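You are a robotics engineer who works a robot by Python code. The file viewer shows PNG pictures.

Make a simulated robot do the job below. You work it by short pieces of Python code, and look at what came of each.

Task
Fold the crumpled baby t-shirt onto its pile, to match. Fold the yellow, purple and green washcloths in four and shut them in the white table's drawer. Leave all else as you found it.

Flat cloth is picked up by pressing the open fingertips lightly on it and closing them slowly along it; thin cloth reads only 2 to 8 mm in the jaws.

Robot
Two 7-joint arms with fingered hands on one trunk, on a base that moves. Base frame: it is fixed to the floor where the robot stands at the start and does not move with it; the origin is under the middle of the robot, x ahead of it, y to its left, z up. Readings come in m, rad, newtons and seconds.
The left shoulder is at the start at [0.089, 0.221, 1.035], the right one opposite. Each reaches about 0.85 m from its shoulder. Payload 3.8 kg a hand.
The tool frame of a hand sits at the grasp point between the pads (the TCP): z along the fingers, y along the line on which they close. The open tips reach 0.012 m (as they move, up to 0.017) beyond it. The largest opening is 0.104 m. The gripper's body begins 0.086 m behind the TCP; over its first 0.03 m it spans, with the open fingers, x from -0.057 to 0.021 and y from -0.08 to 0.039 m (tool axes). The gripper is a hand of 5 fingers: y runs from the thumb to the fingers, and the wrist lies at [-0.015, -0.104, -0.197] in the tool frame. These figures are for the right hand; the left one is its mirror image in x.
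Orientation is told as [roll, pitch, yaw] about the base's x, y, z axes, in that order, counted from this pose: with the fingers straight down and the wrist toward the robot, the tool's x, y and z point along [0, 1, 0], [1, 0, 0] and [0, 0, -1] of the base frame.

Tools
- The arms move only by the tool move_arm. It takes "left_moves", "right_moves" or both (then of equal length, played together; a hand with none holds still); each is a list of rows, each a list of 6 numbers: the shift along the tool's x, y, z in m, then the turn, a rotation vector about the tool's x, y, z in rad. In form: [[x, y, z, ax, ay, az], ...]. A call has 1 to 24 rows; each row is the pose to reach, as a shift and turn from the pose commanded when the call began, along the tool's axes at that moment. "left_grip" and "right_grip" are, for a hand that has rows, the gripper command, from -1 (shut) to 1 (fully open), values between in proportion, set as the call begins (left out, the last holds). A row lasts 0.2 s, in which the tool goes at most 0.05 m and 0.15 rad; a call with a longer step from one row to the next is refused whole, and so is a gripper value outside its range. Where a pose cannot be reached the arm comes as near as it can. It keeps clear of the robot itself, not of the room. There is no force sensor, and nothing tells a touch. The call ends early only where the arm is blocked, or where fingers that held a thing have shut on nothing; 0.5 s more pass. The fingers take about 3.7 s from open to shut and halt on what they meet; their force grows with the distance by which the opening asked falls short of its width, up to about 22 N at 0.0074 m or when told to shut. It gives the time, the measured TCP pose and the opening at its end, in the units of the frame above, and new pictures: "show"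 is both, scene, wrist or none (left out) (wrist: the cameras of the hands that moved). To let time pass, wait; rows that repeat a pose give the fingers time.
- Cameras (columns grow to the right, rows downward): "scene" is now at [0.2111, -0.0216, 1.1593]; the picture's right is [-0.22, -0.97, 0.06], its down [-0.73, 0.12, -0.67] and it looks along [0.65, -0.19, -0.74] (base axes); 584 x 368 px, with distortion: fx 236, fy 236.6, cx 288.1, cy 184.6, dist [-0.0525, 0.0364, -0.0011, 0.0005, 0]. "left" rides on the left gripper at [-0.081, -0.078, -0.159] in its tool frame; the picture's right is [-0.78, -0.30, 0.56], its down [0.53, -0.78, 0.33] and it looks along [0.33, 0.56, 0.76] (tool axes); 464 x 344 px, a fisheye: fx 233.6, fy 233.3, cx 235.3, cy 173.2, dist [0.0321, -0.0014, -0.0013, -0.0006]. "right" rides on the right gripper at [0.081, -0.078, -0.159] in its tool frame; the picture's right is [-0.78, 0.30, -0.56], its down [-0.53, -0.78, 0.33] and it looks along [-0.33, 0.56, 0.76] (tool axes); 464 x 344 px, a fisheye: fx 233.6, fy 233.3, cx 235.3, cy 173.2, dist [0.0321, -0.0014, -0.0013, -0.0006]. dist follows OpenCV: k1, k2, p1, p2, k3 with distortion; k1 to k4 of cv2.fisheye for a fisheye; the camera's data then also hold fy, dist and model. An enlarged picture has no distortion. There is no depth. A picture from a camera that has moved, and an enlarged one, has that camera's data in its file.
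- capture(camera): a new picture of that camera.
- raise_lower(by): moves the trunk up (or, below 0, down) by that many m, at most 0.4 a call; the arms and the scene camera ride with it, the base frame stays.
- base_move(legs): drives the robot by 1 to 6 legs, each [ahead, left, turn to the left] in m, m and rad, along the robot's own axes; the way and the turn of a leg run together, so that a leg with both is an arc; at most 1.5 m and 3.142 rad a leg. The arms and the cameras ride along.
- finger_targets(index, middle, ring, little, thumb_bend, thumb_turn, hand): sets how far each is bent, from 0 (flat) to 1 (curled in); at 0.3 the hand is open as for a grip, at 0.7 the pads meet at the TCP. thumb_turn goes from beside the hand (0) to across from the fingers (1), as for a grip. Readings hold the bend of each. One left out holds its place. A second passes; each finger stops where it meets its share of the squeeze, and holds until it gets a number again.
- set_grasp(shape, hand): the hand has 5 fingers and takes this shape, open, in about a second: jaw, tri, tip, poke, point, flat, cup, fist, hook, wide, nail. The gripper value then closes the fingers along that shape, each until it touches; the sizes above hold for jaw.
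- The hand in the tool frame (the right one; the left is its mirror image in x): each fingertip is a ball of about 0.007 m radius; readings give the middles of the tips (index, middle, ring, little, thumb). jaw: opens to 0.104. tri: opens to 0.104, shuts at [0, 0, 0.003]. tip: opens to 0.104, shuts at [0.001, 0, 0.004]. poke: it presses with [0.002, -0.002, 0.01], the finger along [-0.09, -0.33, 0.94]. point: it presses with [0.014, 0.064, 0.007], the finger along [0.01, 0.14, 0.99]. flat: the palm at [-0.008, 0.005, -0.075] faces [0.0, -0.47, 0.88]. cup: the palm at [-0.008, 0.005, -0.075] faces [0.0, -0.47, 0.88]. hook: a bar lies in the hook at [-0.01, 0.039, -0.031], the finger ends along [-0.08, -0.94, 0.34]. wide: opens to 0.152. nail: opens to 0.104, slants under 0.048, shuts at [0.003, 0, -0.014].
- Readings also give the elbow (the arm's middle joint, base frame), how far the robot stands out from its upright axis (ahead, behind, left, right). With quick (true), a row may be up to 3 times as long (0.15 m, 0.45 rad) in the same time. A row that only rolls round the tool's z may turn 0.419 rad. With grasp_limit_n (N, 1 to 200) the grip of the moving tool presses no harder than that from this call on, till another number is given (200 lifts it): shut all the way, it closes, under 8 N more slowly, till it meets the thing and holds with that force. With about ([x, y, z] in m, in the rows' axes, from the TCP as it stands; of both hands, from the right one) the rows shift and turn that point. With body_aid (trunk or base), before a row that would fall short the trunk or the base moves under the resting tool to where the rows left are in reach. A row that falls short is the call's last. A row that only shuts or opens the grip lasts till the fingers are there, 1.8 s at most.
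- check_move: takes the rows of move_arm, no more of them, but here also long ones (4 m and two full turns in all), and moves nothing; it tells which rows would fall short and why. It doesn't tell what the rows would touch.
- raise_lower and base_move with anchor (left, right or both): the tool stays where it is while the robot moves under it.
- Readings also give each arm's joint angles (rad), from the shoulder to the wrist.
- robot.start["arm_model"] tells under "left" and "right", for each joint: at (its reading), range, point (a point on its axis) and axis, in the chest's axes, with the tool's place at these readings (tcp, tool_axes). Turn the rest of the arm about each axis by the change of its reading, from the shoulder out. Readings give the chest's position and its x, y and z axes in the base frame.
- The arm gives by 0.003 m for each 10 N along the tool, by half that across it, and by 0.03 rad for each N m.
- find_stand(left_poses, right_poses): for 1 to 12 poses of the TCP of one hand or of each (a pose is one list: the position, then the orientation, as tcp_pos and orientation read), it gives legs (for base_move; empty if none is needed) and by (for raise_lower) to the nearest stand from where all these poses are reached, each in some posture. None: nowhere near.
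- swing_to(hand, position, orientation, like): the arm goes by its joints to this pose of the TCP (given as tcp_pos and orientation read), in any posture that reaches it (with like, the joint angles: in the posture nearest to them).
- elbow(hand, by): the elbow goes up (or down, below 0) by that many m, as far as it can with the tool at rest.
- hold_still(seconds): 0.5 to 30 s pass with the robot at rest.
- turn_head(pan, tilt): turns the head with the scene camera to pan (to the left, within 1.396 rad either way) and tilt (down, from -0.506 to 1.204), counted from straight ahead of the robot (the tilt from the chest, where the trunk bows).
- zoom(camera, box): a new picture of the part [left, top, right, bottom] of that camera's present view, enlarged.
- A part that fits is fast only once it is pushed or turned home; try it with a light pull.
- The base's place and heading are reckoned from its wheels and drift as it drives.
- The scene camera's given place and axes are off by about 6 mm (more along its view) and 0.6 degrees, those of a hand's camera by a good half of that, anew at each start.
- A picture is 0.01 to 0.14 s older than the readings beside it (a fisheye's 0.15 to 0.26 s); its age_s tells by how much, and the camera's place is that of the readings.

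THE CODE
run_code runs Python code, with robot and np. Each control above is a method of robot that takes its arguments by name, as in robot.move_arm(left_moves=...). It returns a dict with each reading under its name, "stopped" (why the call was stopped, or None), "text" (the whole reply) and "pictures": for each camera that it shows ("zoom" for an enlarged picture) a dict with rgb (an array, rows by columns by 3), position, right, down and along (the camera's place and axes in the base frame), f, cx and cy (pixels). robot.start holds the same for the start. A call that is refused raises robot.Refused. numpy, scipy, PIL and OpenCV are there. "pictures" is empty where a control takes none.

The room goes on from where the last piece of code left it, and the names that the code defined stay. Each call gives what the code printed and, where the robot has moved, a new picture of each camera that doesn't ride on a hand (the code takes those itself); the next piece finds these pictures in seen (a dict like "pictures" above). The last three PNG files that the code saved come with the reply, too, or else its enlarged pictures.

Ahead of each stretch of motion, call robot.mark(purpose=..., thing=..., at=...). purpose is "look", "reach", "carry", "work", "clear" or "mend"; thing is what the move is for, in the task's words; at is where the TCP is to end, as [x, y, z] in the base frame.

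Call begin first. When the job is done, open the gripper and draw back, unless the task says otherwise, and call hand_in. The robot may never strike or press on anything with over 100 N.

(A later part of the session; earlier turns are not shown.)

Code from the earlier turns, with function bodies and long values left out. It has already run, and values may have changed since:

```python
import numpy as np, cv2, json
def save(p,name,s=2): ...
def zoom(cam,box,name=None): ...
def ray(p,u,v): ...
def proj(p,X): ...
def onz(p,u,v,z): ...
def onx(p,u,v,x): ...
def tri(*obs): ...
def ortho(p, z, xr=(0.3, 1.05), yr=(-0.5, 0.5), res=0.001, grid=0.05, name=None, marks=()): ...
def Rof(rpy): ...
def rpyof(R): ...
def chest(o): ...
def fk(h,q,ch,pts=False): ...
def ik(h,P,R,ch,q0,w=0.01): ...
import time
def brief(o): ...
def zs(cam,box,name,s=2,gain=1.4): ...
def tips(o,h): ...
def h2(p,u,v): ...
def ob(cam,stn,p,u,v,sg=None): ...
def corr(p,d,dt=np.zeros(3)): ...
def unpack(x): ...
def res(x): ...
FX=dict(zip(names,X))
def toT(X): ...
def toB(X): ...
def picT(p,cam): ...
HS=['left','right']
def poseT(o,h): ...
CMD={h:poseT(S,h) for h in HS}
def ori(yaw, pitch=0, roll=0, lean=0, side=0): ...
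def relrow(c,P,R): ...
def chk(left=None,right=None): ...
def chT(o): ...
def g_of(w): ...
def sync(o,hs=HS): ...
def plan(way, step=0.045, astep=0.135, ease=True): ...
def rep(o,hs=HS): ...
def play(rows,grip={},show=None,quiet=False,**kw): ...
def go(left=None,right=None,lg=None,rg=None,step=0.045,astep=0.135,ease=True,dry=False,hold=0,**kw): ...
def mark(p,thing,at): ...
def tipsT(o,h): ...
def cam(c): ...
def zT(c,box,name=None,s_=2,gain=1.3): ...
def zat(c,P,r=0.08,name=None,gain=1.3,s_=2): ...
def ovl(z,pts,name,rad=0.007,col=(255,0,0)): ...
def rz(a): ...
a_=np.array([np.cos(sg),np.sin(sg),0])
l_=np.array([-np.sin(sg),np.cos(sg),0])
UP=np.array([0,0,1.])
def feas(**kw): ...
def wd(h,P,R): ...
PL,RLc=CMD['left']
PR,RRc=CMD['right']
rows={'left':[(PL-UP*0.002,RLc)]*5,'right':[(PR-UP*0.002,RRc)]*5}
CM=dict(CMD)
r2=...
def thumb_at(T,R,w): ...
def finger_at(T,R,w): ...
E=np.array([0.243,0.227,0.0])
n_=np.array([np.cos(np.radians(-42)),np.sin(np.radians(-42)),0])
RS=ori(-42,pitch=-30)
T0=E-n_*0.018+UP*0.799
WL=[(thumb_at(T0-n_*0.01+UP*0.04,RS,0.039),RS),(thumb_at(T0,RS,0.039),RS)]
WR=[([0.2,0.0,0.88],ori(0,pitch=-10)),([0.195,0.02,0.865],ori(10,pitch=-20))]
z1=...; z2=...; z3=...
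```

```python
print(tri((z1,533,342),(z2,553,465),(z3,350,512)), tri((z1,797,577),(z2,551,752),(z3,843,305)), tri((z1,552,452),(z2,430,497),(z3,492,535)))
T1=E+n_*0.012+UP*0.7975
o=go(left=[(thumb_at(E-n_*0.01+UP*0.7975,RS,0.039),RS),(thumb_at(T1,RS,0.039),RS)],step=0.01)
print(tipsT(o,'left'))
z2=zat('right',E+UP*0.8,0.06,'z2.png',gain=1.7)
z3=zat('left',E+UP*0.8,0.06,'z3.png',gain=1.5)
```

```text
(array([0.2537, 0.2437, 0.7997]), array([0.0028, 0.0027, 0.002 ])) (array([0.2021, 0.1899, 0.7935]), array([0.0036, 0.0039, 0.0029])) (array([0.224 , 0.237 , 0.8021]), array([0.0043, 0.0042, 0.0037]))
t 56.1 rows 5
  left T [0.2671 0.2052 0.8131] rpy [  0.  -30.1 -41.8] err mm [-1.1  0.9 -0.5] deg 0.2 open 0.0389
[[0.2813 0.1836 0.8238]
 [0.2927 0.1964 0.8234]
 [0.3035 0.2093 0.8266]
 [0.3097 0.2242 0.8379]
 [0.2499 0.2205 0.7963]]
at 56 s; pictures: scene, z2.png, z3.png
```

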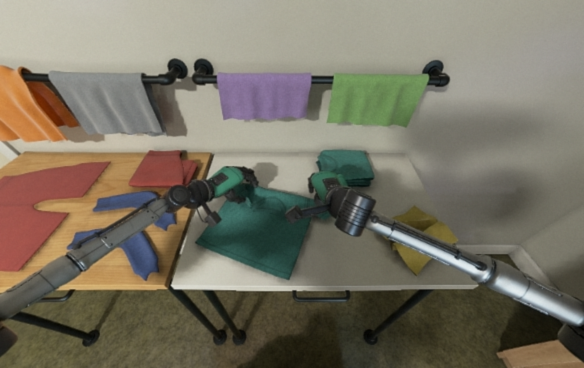

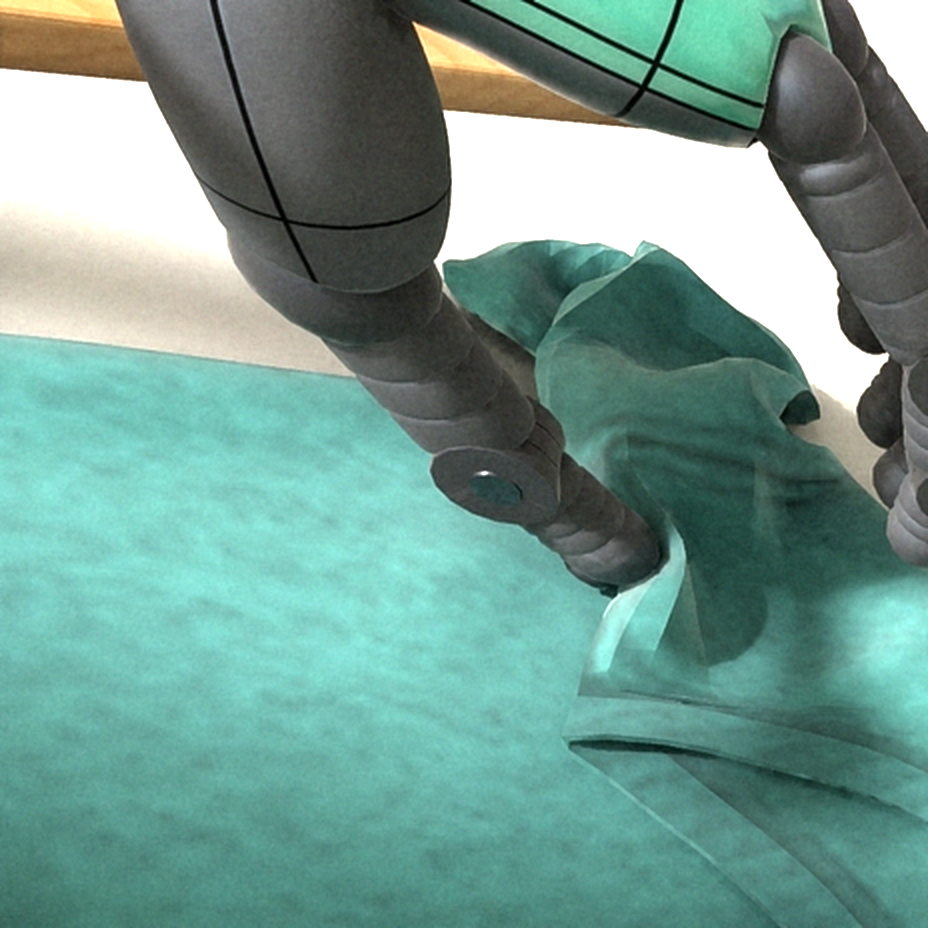

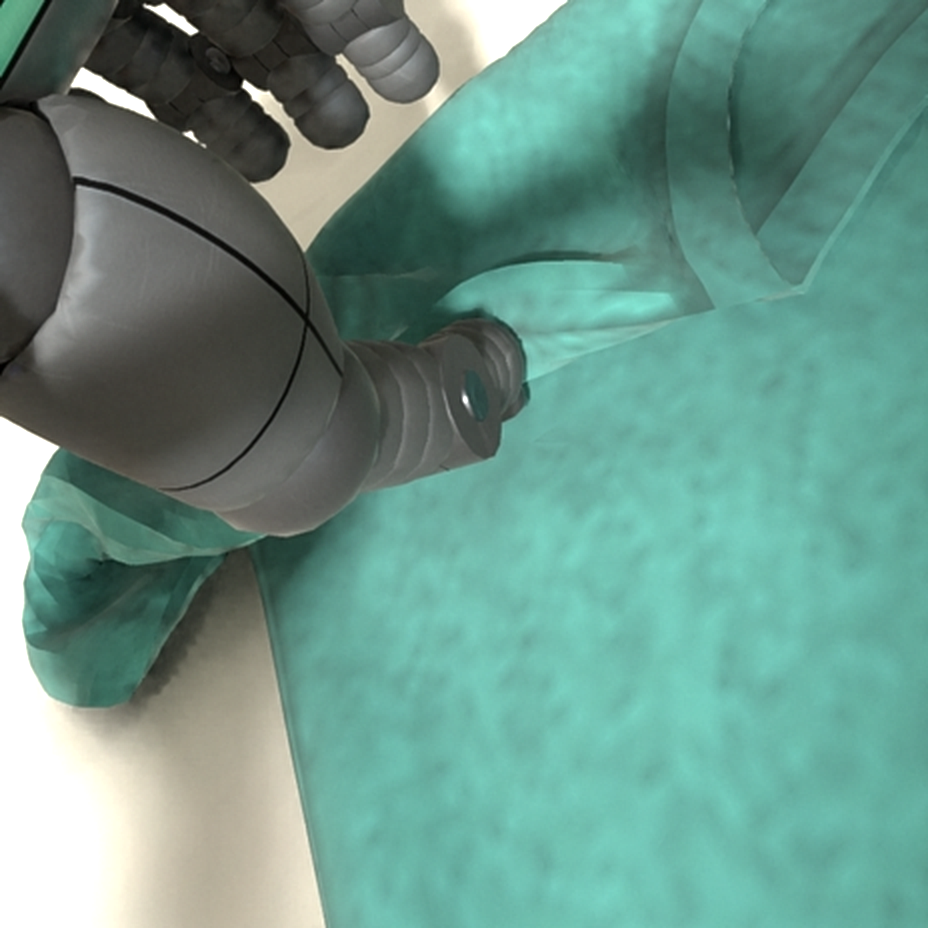

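```python
rows=[]
for i in range(1,10):
    w=max(0,0.039-0.0056*i); f=min(1,i/6); R_=ori(-42,pitch=-30+26*f)
    rows.append((thumb_at(T1+n_*0.006*f,R_,w),R_))
o=play({'left':rows},{'left':0.0})
print(tipsT(o,'left'),o['left_bend'])
z2=zat('right',E+UP*0.8+n_*0.02,0.06,'z2.png',gain=1.7)
z3=zat('left',E+UP*0.8+n_*0.02,0.06,'z3.png',gain=1.5)
```

```text
t 58.3 rows 9
  left T [0.2613 0.2104 0.8011] rpy [  0.2  -3.8 -42. ] err mm [-0.5  0.3  0.1] deg 0.3 open 0.0
[[0.259  0.2001 0.7965]
 [0.2693 0.2201 0.7972]
 [0.2792 0.2305 0.801 ]
 [0.29   0.2424 0.813 ]
 [0.2565 0.2132 0.7972]] [0.68, 0.72, 0.72, 0.72, 0.7, 1.0]
at 59 s; pictures: scene, z2.png, z3.png
```

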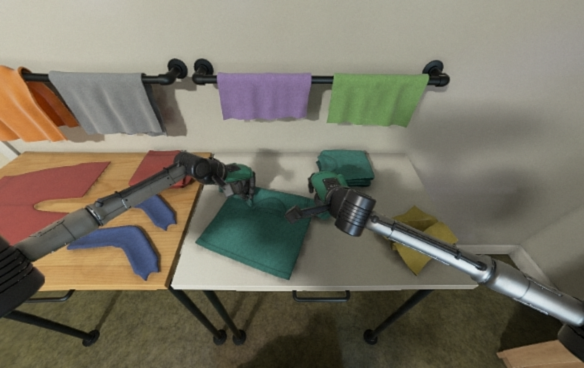

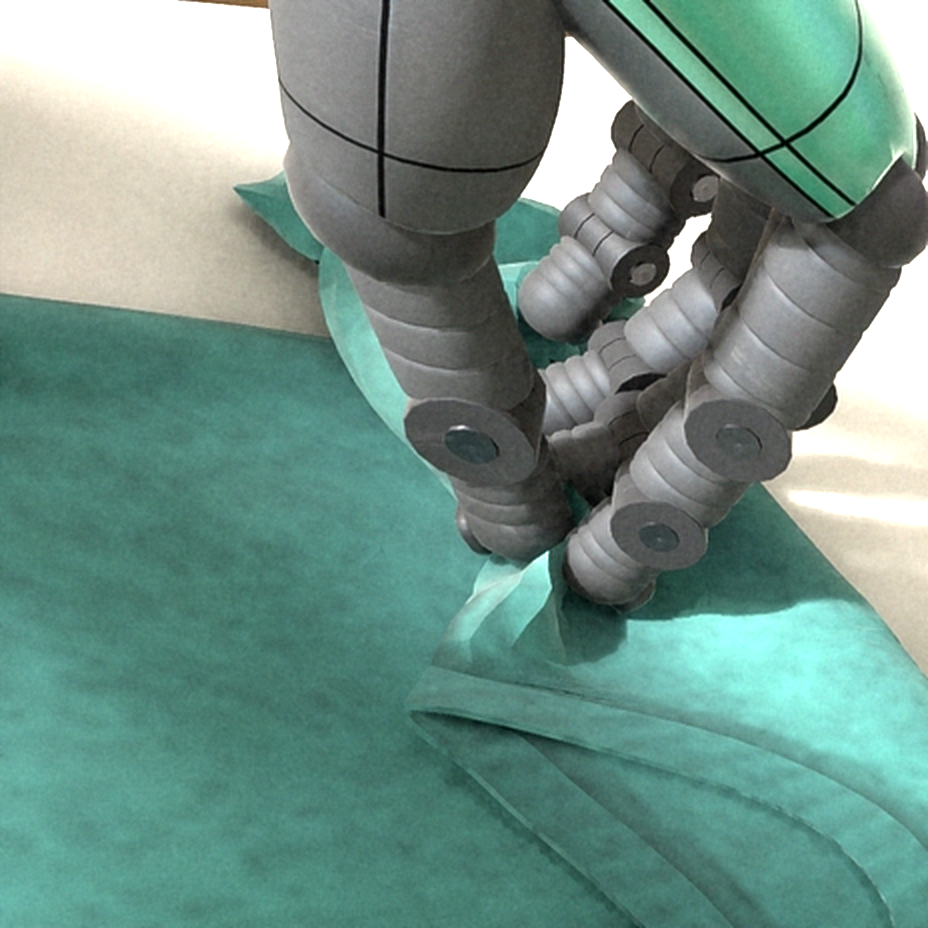

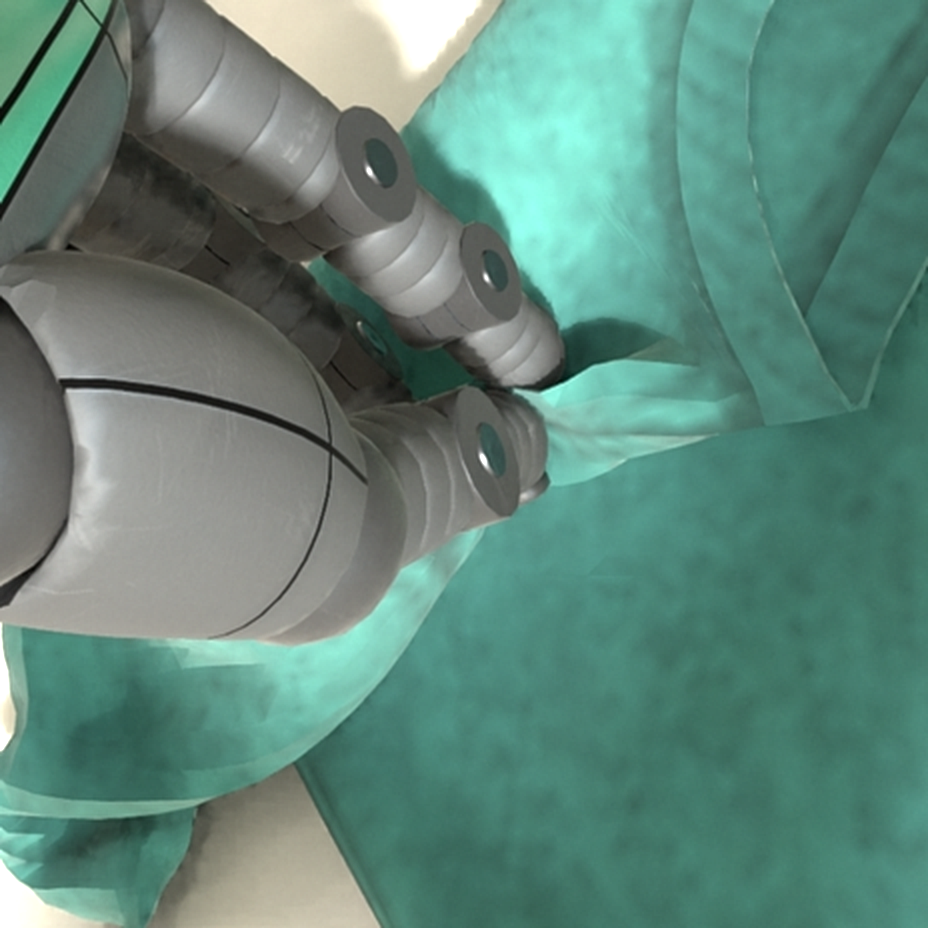

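```python
mark('work','baby t-shirt',[0.325,0.2,0.865])
o=go(left=[([0.27,0.212,0.835],ori(-40)),([0.30,0.208,0.862],ori(-35)),([0.33,0.2,0.865],ori(-30))],step=0.02)
z1=zat('scene',[0.27,0.13,0.81],0.12,'z1.png',gain=1.5)
z2=zat('right',[0.26,0.10,0.81],0.11,'z2.png',gain=1.7)
z3=zat('left',[0.27,0.12,0.81],0.11,'z3.png',gain=1.5)
```

```text
t 60.3 rows 7
  left T [0.3292 0.2003 0.8648] rpy [  0.1   0.1 -30.1] err mm [-0.8  0.3 -0.2] deg 0.2 open 0.0
at 61 s; pictures: scene, z1.png, z2.png, z3.png
```

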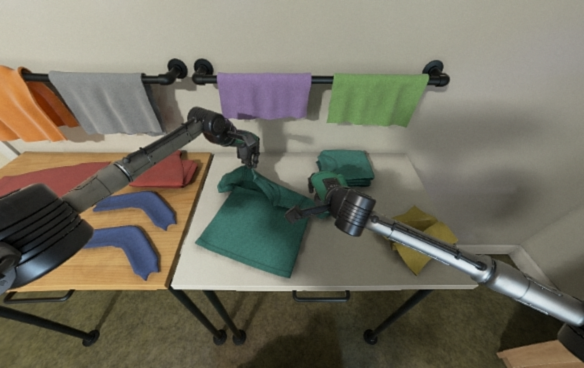

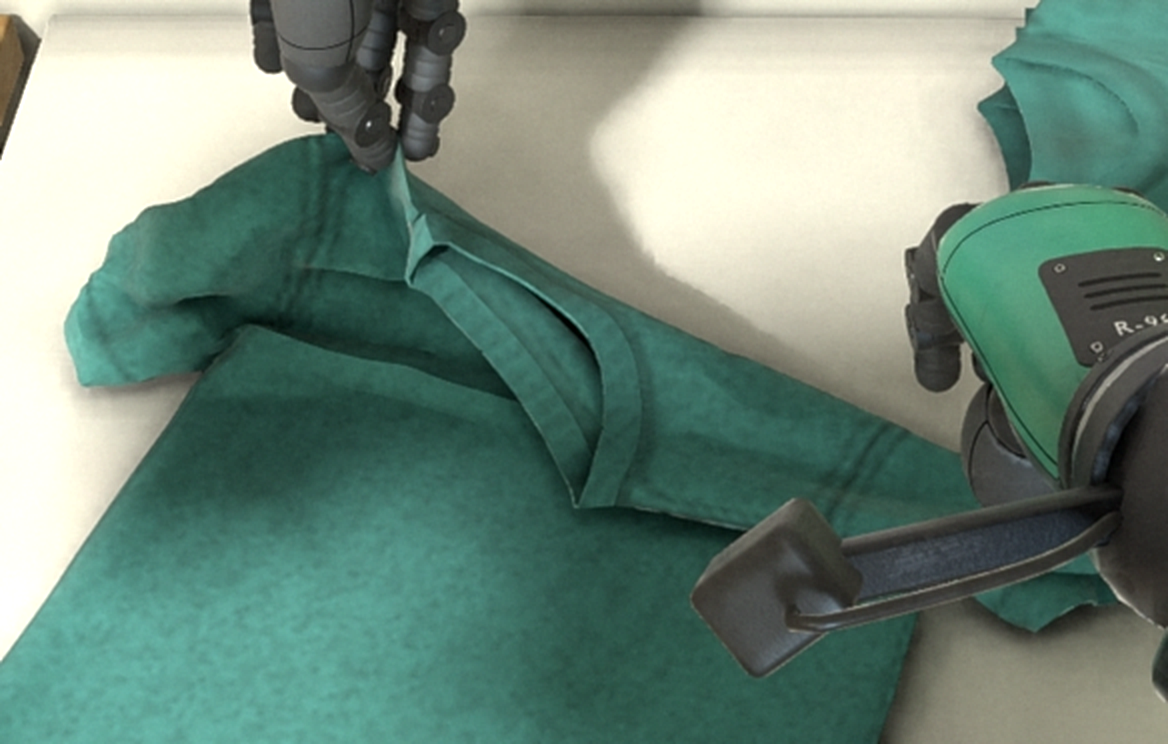

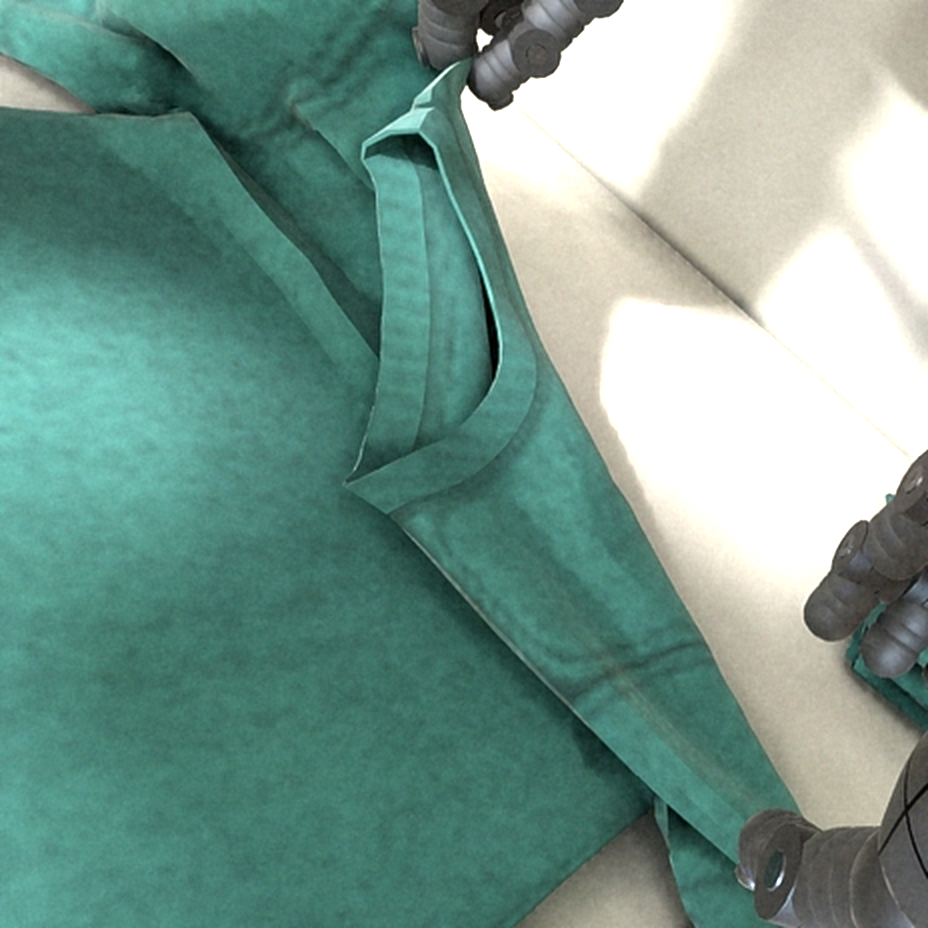

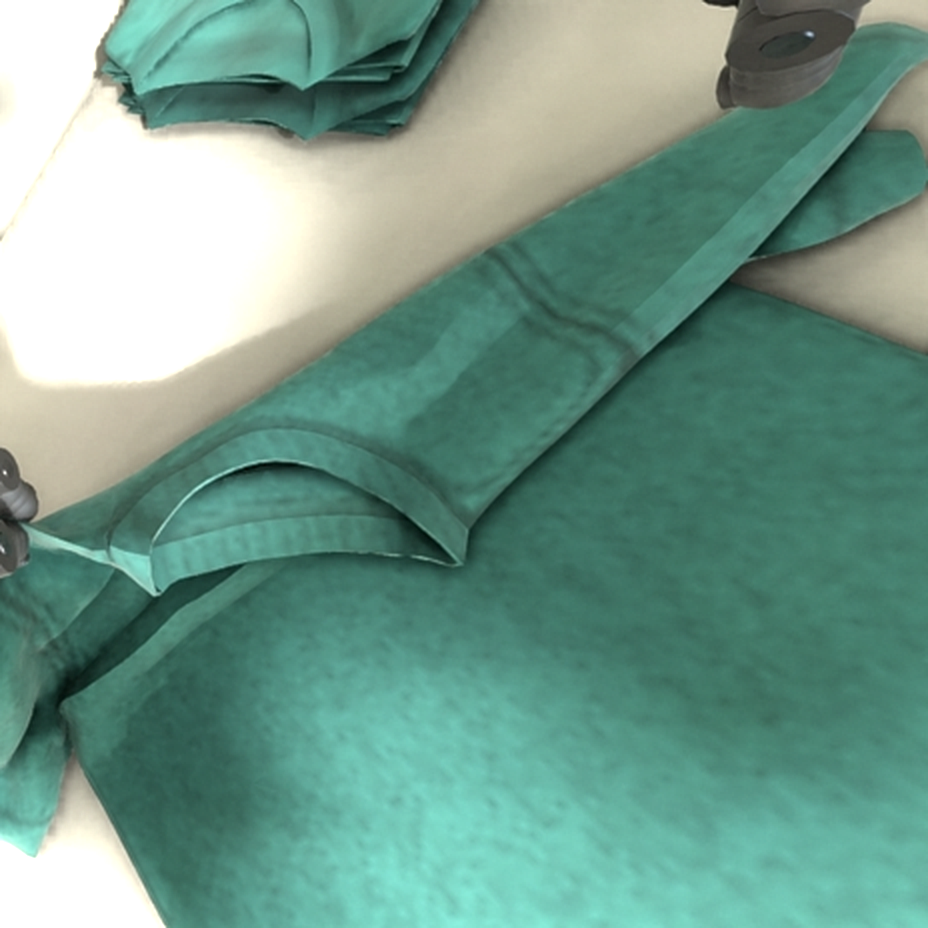

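```python
bR=tri((z1,616,506),(z2,390,513),(z3,468,529)); sR=tri((z2,570,705),(z3,638,360)); print(bR,sR,tri((z1,577,508),(z2,344,484),(z3,461,566)))
print('armpit',tri((z2,650,810),(z3,728,281)), 'fold',tri((z1,896,424),(z2,705,648),(z3,490,247)))
print('ridge L',tri((z1,245,326),(z2,190,113),(z3,62,707)))
ER=bR[0]*0.4+sR[0]*0.6; ER[2]=0; d=sR[0]-bR[0]; yR=np.degrees(np.arctan2(d[0],-d[1])); print(ER,yR)
nR=np.array([np.cos(np.radians(yR)),np.sin(np.radians(yR)),0]); RSR=ori(yR,pitch=-30)
T0=ER-nR*0.018+UP*0.7995
WR=[(thumb_at(T0-nR*0.003+UP*0.02,RSR,0.039),RSR),(thumb_at(T0,RSR,0.039),RSR)]
mark('reach','baby t-shirt',WR[-1][0])
if feas(right=WR):
    o=go(right=WR,step=0.02); print(tipsT(o,'right'))
    z2=zat('right',ER+UP*0.8,0.06,'z2.png',gain=1.7)
    z3=zat('left',ER+UP*0.8,0.06,'z3.png',gain=1.7)
```

```text
(array([0.2245, 0.1236, 0.8008]), array([0.0029, 0.0029, 0.001 ])) (array([0.213 , 0.0595, 0.7984]), array([0.0011, 0.0011])) (array([0.2212, 0.1352, 0.8035]), array([0.0025, 0.0028, 0.0013]))
armpit (array([0.2058, 0.0261, 0.7914]), array([0.0004, 0.0004])) fold (array([0.2591, 0.0337, 0.7993]), array([0.0025, 0.0034, 0.0014]))
ridge L (array([0.2964, 0.2482, 0.8067]), array([0.0018, 0.0019, 0.0016]))
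[0.2176 0.0851 0.    ] -10.171069998259588
t 62.4 rows 7
  right T [0.2206 0.0848 0.8161] rpy [  0.1 -30.1 -10.1] err mm [-0.8  0.4  0.5] deg 0.2 open 0.0393
[[0.2474 0.086  0.8258]
 [0.2438 0.0696 0.8254]
 [0.2387 0.0533 0.8305]
 [0.232  0.0401 0.8405]
 [0.1981 0.0896 0.8   ]]
at 62 s; pictures: scene, z2.png, z3.png
```

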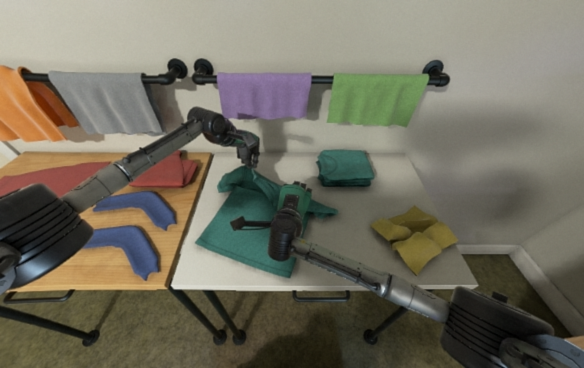

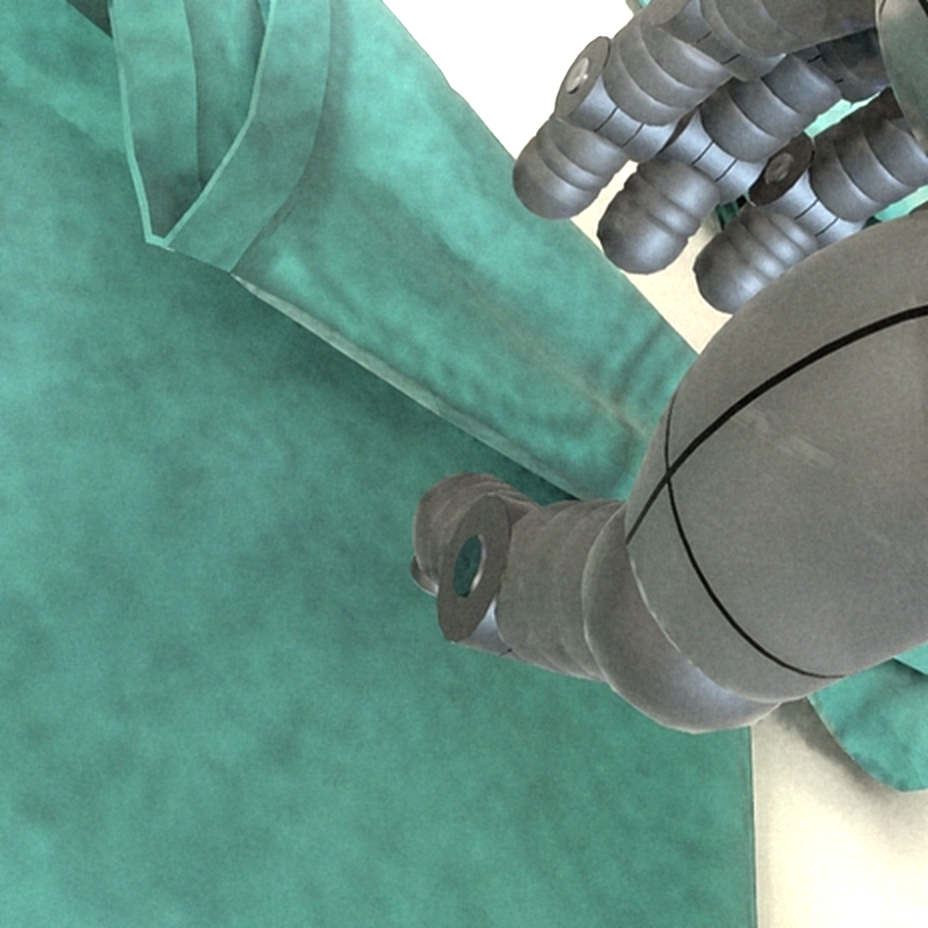

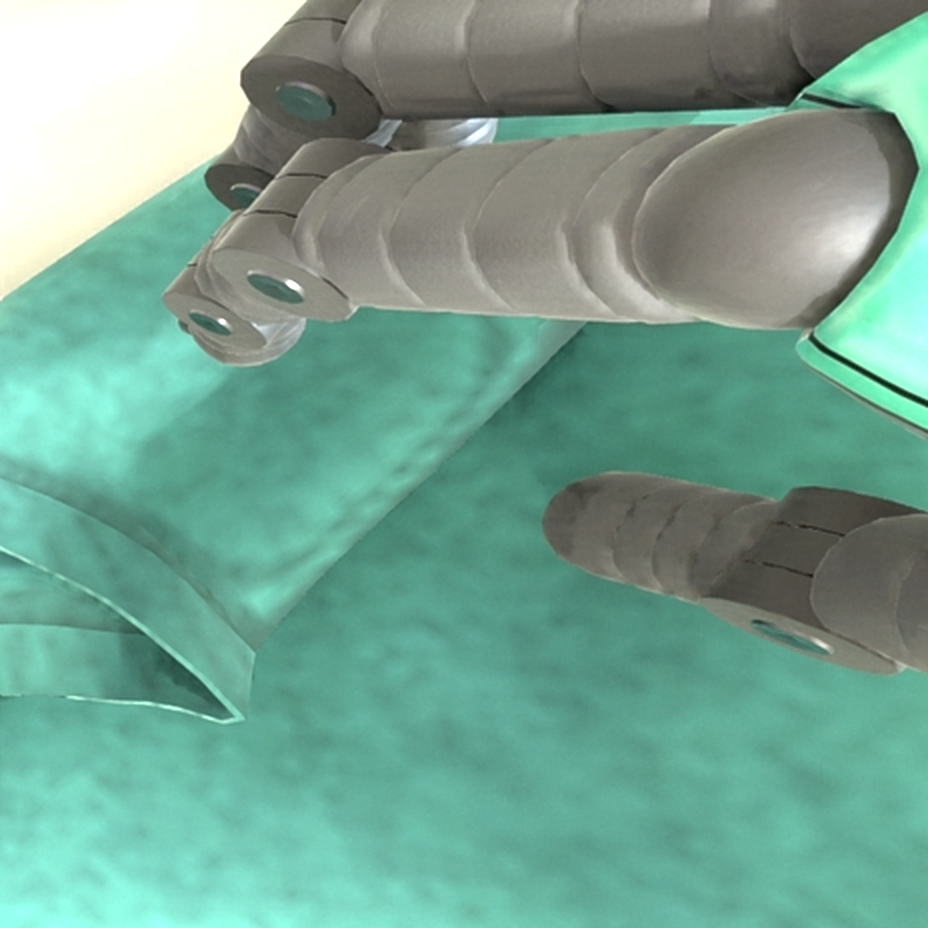

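```python
print('tip',tri((z2,150,242),(z3,240,718)),'band',tri((z2,231,272),(z3,255,652)),'thumb',tri((z2,466,524),(z3,592,523)),'index',tri((z2,557,176),(z3,247,322)))
print(proj(z3,tipsT(o,'right')[[0,4]]),proj(z2,tipsT(o,'right')[[0,4]]))
T1=ER+nR*0.012+UP*0.7965
o=go(right=[(thumb_at(ER-nR*0.01+UP*0.7965,RSR,0.039),RSR),(thumb_at(T1,RSR,0.039),RSR)],step=0.01)
print(tipsT(o,'right'),o['right_bend'])
z2=zat('right',ER+UP*0.8,0.06,'z2.png',gain=1.7)
z3=zat('left',ER+UP*0.8,0.06,'z3.png',gain=1.7)
```

```text
tip (array([0.2232, 0.1364, 0.8017]), array([0.0026, 0.0026])) band (array([0.2257, 0.1249, 0.8001]), array([0.0017, 0.0017])) thumb (array([0.2015, 0.0864, 0.7959]), array([0.0009, 0.0009])) index (array([0.2464, 0.0843, 0.8247]), array([0.0013, 0.0013]))
[[225.8753 332.5232]
 [616.4439 549.3727]] [[559.9975 166.0706]
 [474.3888 524.9767]]
t 63.9 rows 5
  right T [0.2504 0.0791 0.8128] rpy [  0.1 -30.  -10.1] err mm [-0.5 -0.   0.2] deg 0.1 open 0.0392
[[0.2772 0.0802 0.8225]
 [0.2737 0.0639 0.8221]
 [0.2685 0.0475 0.8272]
 [0.2619 0.0344 0.8372]
 [0.2279 0.0839 0.7967]] [0.55, 0.55, 0.55, 0.55, 0.55, 1.0]
at 64 s; pictures: scene, z2.png, z3.png
```

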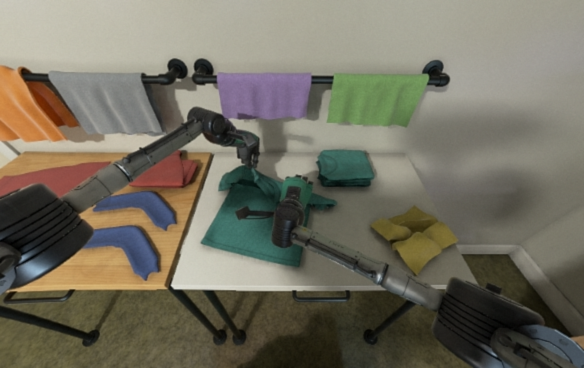

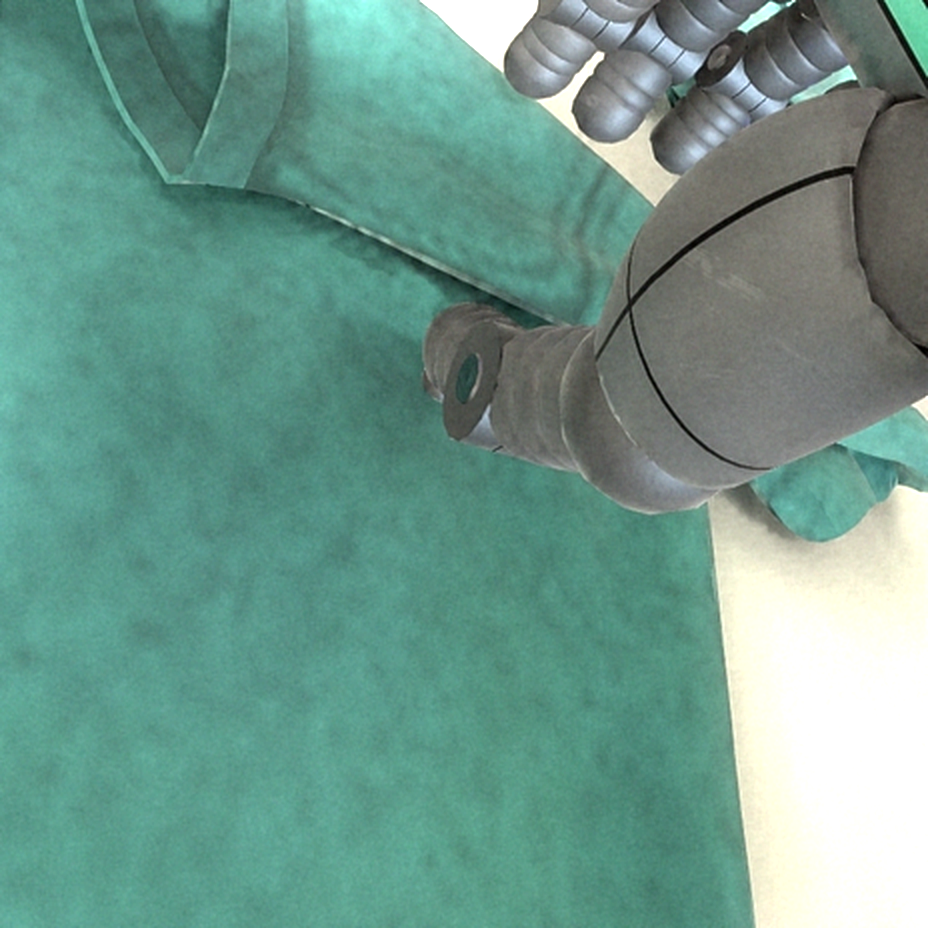

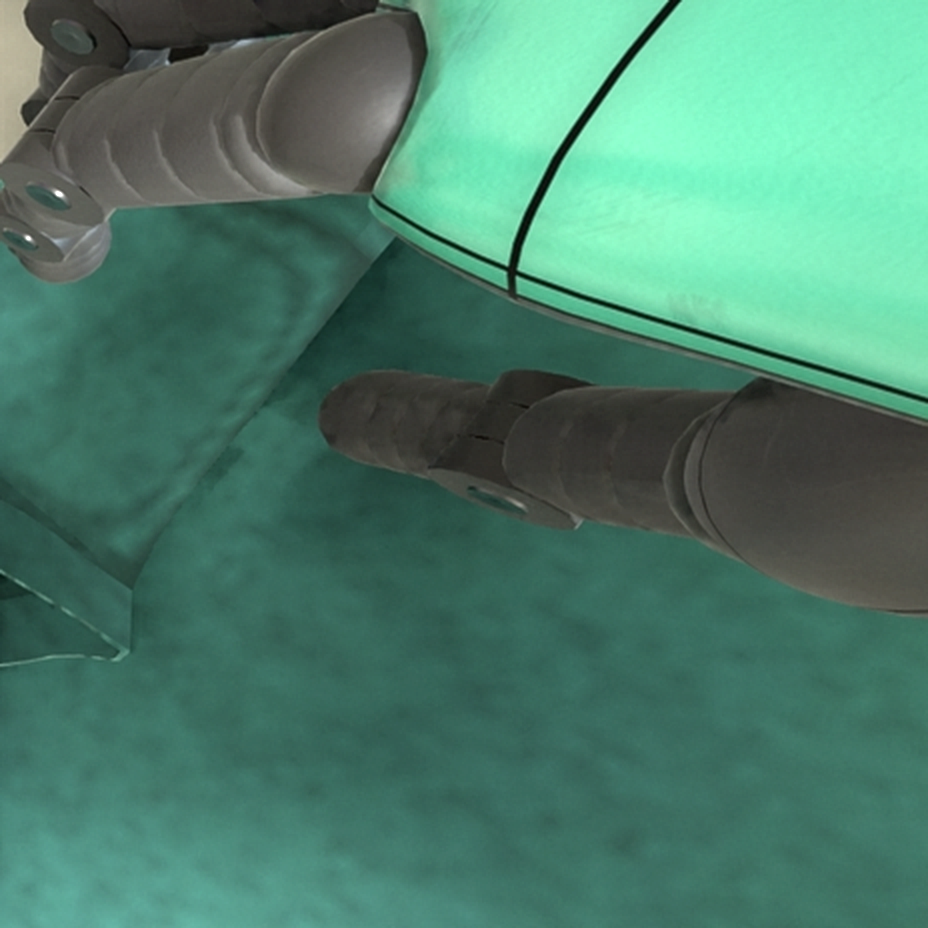

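```python
mark('mend','baby t-shirt',thumb_at(T1+nR*0.028,RSR,0.039))
T2=T1+nR*0.026+UP*0.004
rows=[(thumb_at(T1+UP*0.005-nR*0.001,RSR,0.039),RSR),(thumb_at(T1+UP*0.0045+nR*0.006,RSR,0.039),RSR),(thumb_at(T1+UP*0.004+nR*0.016,RSR,0.039),RSR),(thumb_at(T2,RSR,0.039),RSR)]
o=play({'right':rows})
print(tipsT(o,'right'),o['right_bend'])
z1=zat('scene',[0.22,0.13,0.79],0.19,'z1.png',gain=1.5)
z2=zat('right',T2,0.07,'z2.png',gain=1.7)
z3=zat('left',T2,0.07,'z3.png',gain=2)
```

```text
t 65.1 rows 4
  right T [0.2769 0.0746 0.8165] rpy [  0.1 -30.  -10. ] err mm [ 0.3  0.1 -0.1] deg 0.2 open 0.0391
[[0.3036 0.0758 0.8262]
 [0.3002 0.0594 0.8258]
 [0.295  0.0431 0.8309]
 [0.2884 0.0299 0.8409]
 [0.2543 0.0793 0.8004]] [0.55, 0.55, 0.55, 0.55, 0.55, 1.0]
at 65 s; pictures: scene, z1.png, z2.png, z3.png
```

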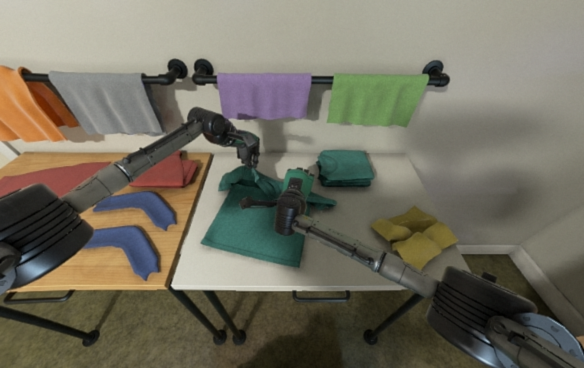

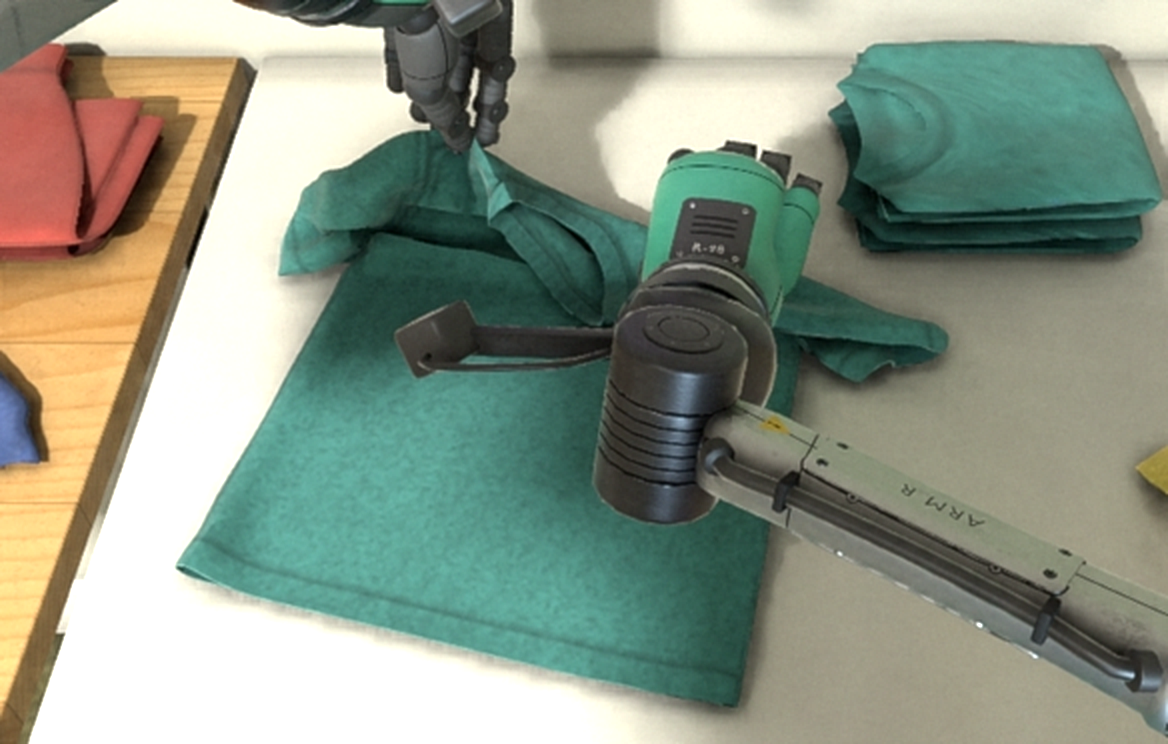

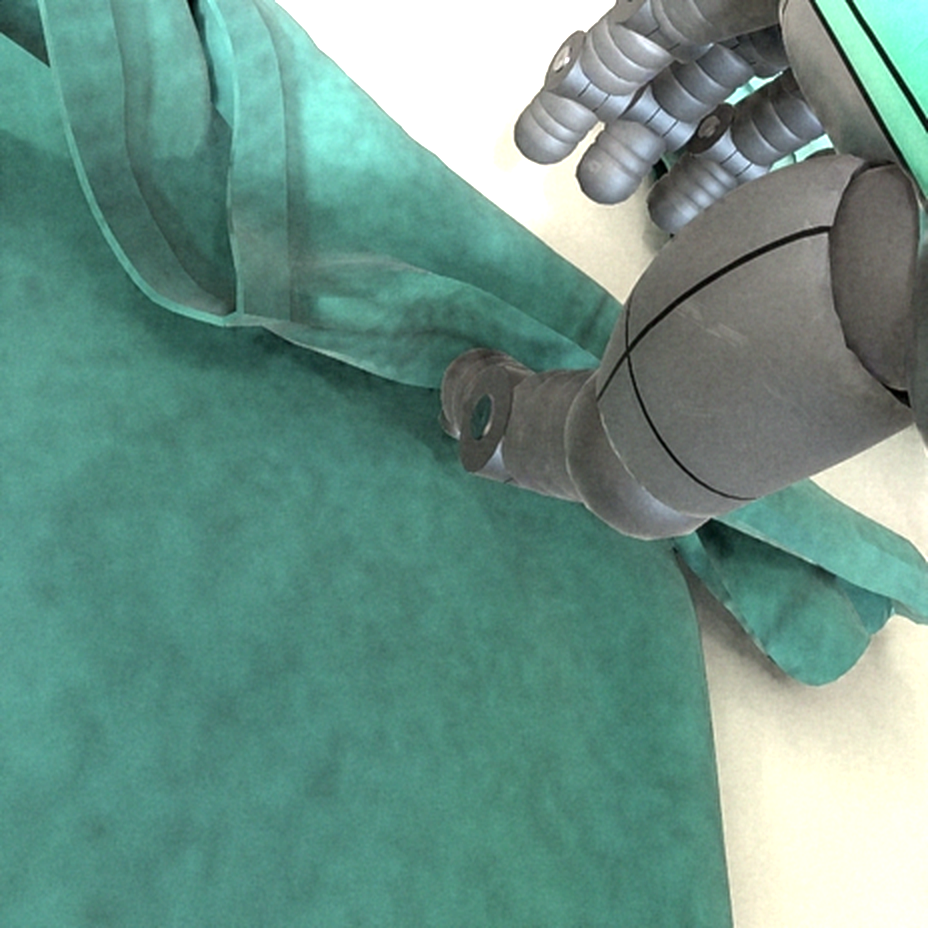

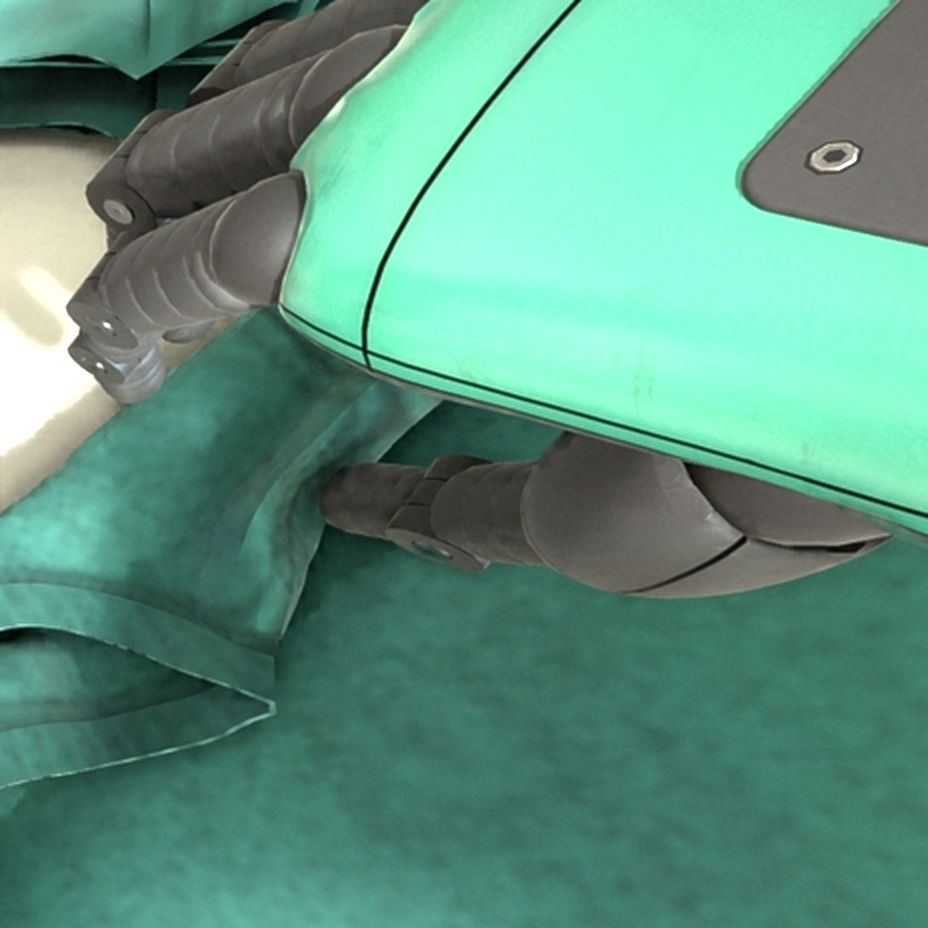

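```python
hL=onz(z1,177,568,0.787); hR=onz(z1,738,707,0.787); print(hL,hR,np.linalg.norm(hL-hR),np.degrees(np.arctan2(hL[0]-hR[0],hL[1]-hR[1])))
mark('reach','baby t-shirt',T2)
rows=[];rl=[]; PL=CMD['left'][0]
for i in range(1,10):
    w=max(0,0.039-0.0056*i); f=min(1,i/6); R_=ori(yR+8*f,pitch=-30+26*f)
    rows.append((thumb_at(T2+nR*0.006*f,R_,w),R_)); rl.append((PL,ori(-30-8*f,side=-12*f)))
o=play({'right':rows,'left':rl},{'right':0.0})
print(tipsT(o,'right'),o['right_bend'])
z1=zat('scene',[0.22,0.13,0.79],0.19,'z1.png',gain=1.5)
z2=zat('right',T2,0.07,'z2.png',gain=1.7)
```

```text
[0.1087 0.3164 0.787 ] [0.0423 0.0604 0.787 ] 0.2645234536585592 14.526629544543999
t 67.4 rows 9
  right T [0.2681 0.0771 0.8039] rpy [-0.1 -4.  -2.1] err mm [-0.1 -0.  -0.1] deg 0.1 open 0.0
  left T [0.3297 0.2005 0.8648] rpy [ -9.3  -7.5 -37.4] err mm [-0.3  0.5 -0.2] deg 0.3 open 0.0
[[0.2709 0.0828 0.8   ]
 [0.269  0.0664 0.7999]
 [0.2671 0.0489 0.8044]
 [0.2675 0.0349 0.8163]
 [0.2616 0.0777 0.8007]] [0.69, 0.71, 0.72, 0.72, 0.7, 1.0]
at 67 s; pictures: scene, z1.png, z2.png
```

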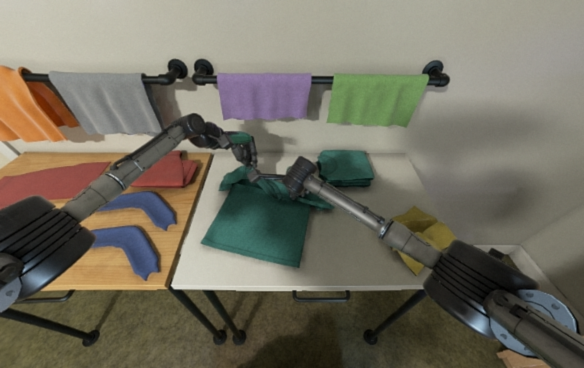

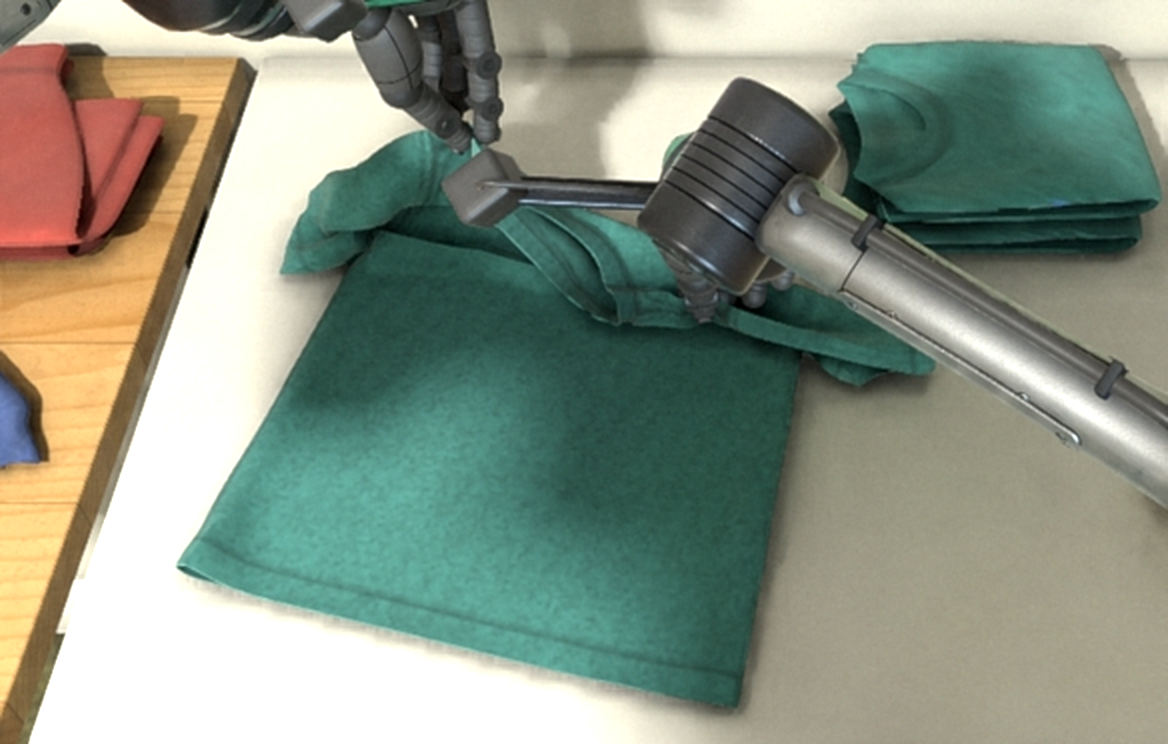

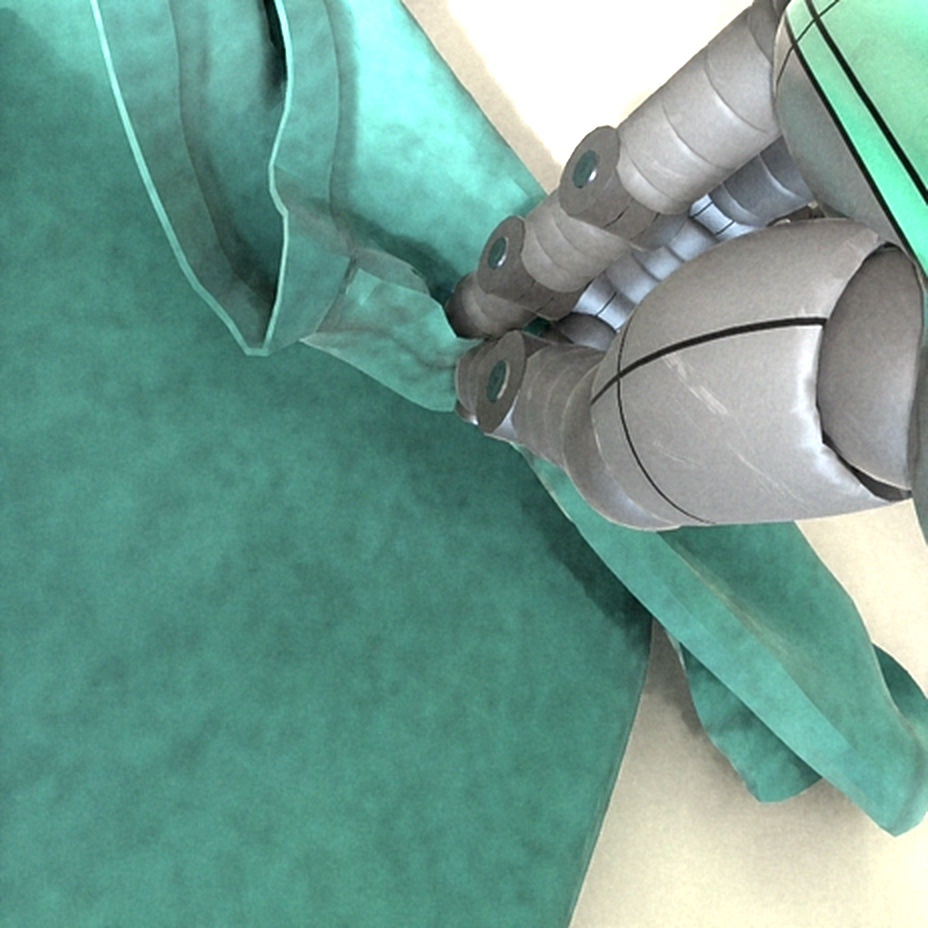

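```python
WR=[([0.278,0.069,0.833],ori(2)),([0.303,0.057,0.848],ori(8,lean=3)),([0.333,0.046,0.832],ori(13,lean=6)),([0.350,0.040,0.810],ori(15,lean=8))]
WL=[([0.338,0.203,0.862],ori(-39,side=-10)),([0.358,0.207,0.852],ori(-40,side=-7,lean=4)),([0.383,0.21,0.83],ori(-40,side=-3,lean=7)),([0.397,0.211,0.807],ori(-40,lean=9))]
mark('work','baby t-shirt',WL[-1][0])
if feas(left=WL,right=WR):
    o=go(left=WL,right=WR,step=0.018)
    z1=zat('scene',[0.24,0.13,0.79],0.19,'z1.png',gain=1.5)
    z2=zat('right',[0.33,0.1,0.79],0.14,'z2.png',gain=1.5)
    z3=zat('left',[0.36,0.17,0.79],0.14,'z3.png',gain=1.5)
```

```text
['left hand would fall short: row 4, 5 (row 4: the arm is stretched; short by 0.009 m and 0.017 rad; the last pose is in reach with the trunk moved by -0.1 m; with body_aid the robot looks for a place from which the rows are in reach)']
at 67 s; pictures: scene
```

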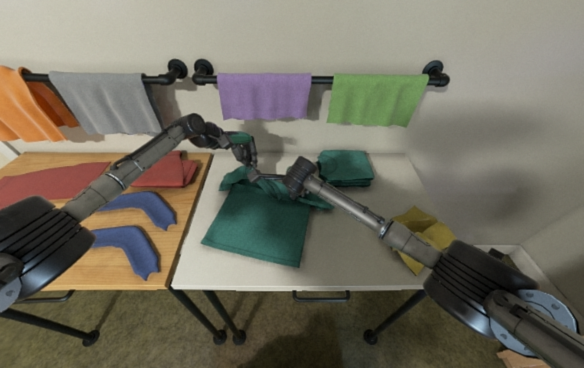

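```python
WL=[([0.338,0.203,0.862],ori(-39,side=-10,lean=3)),([0.358,0.207,0.852],ori(-38,side=-8,lean=9)),([0.383,0.21,0.83],ori(-37,side=-5,lean=15)),([0.397,0.211,0.808],ori(-36,side=-3,lean=20))]
print([wd('left',*w) for w in WL],[wd('right',*w) for w in WR])
if feas(left=WL,right=WR):
    o=go(left=WL,right=WR,step=0.018)
    z1=zat('scene',[0.24,0.13,0.79],0.19,'z1.png',gain=1.5)
    z2=zat('right',[0.33,0.1,0.79],0.14,'z2.png',gain=1.5)
    z3=zat('left',[0.36,0.17,0.79],0.14,'z3.png',gain=1.5)
```

```text
[0.585, 0.588, 0.603, 0.612] [0.545, 0.55, 0.573, 0.59]
t 69.7 rows 9
  left T [0.3956 0.211  0.8079] rpy [  9.4 -17.6 -36.9] err mm [-1.4  0.  -0.1] deg 0.3 open 0.0
  right T [0.3502 0.0398 0.8111] rpy [-2.2 -7.7 14.9] err mm [ 0.2 -0.2  1.1] deg 0.3 open 0.0
at 70 s; pictures: scene, z1.png, z2.png, z3.png
```

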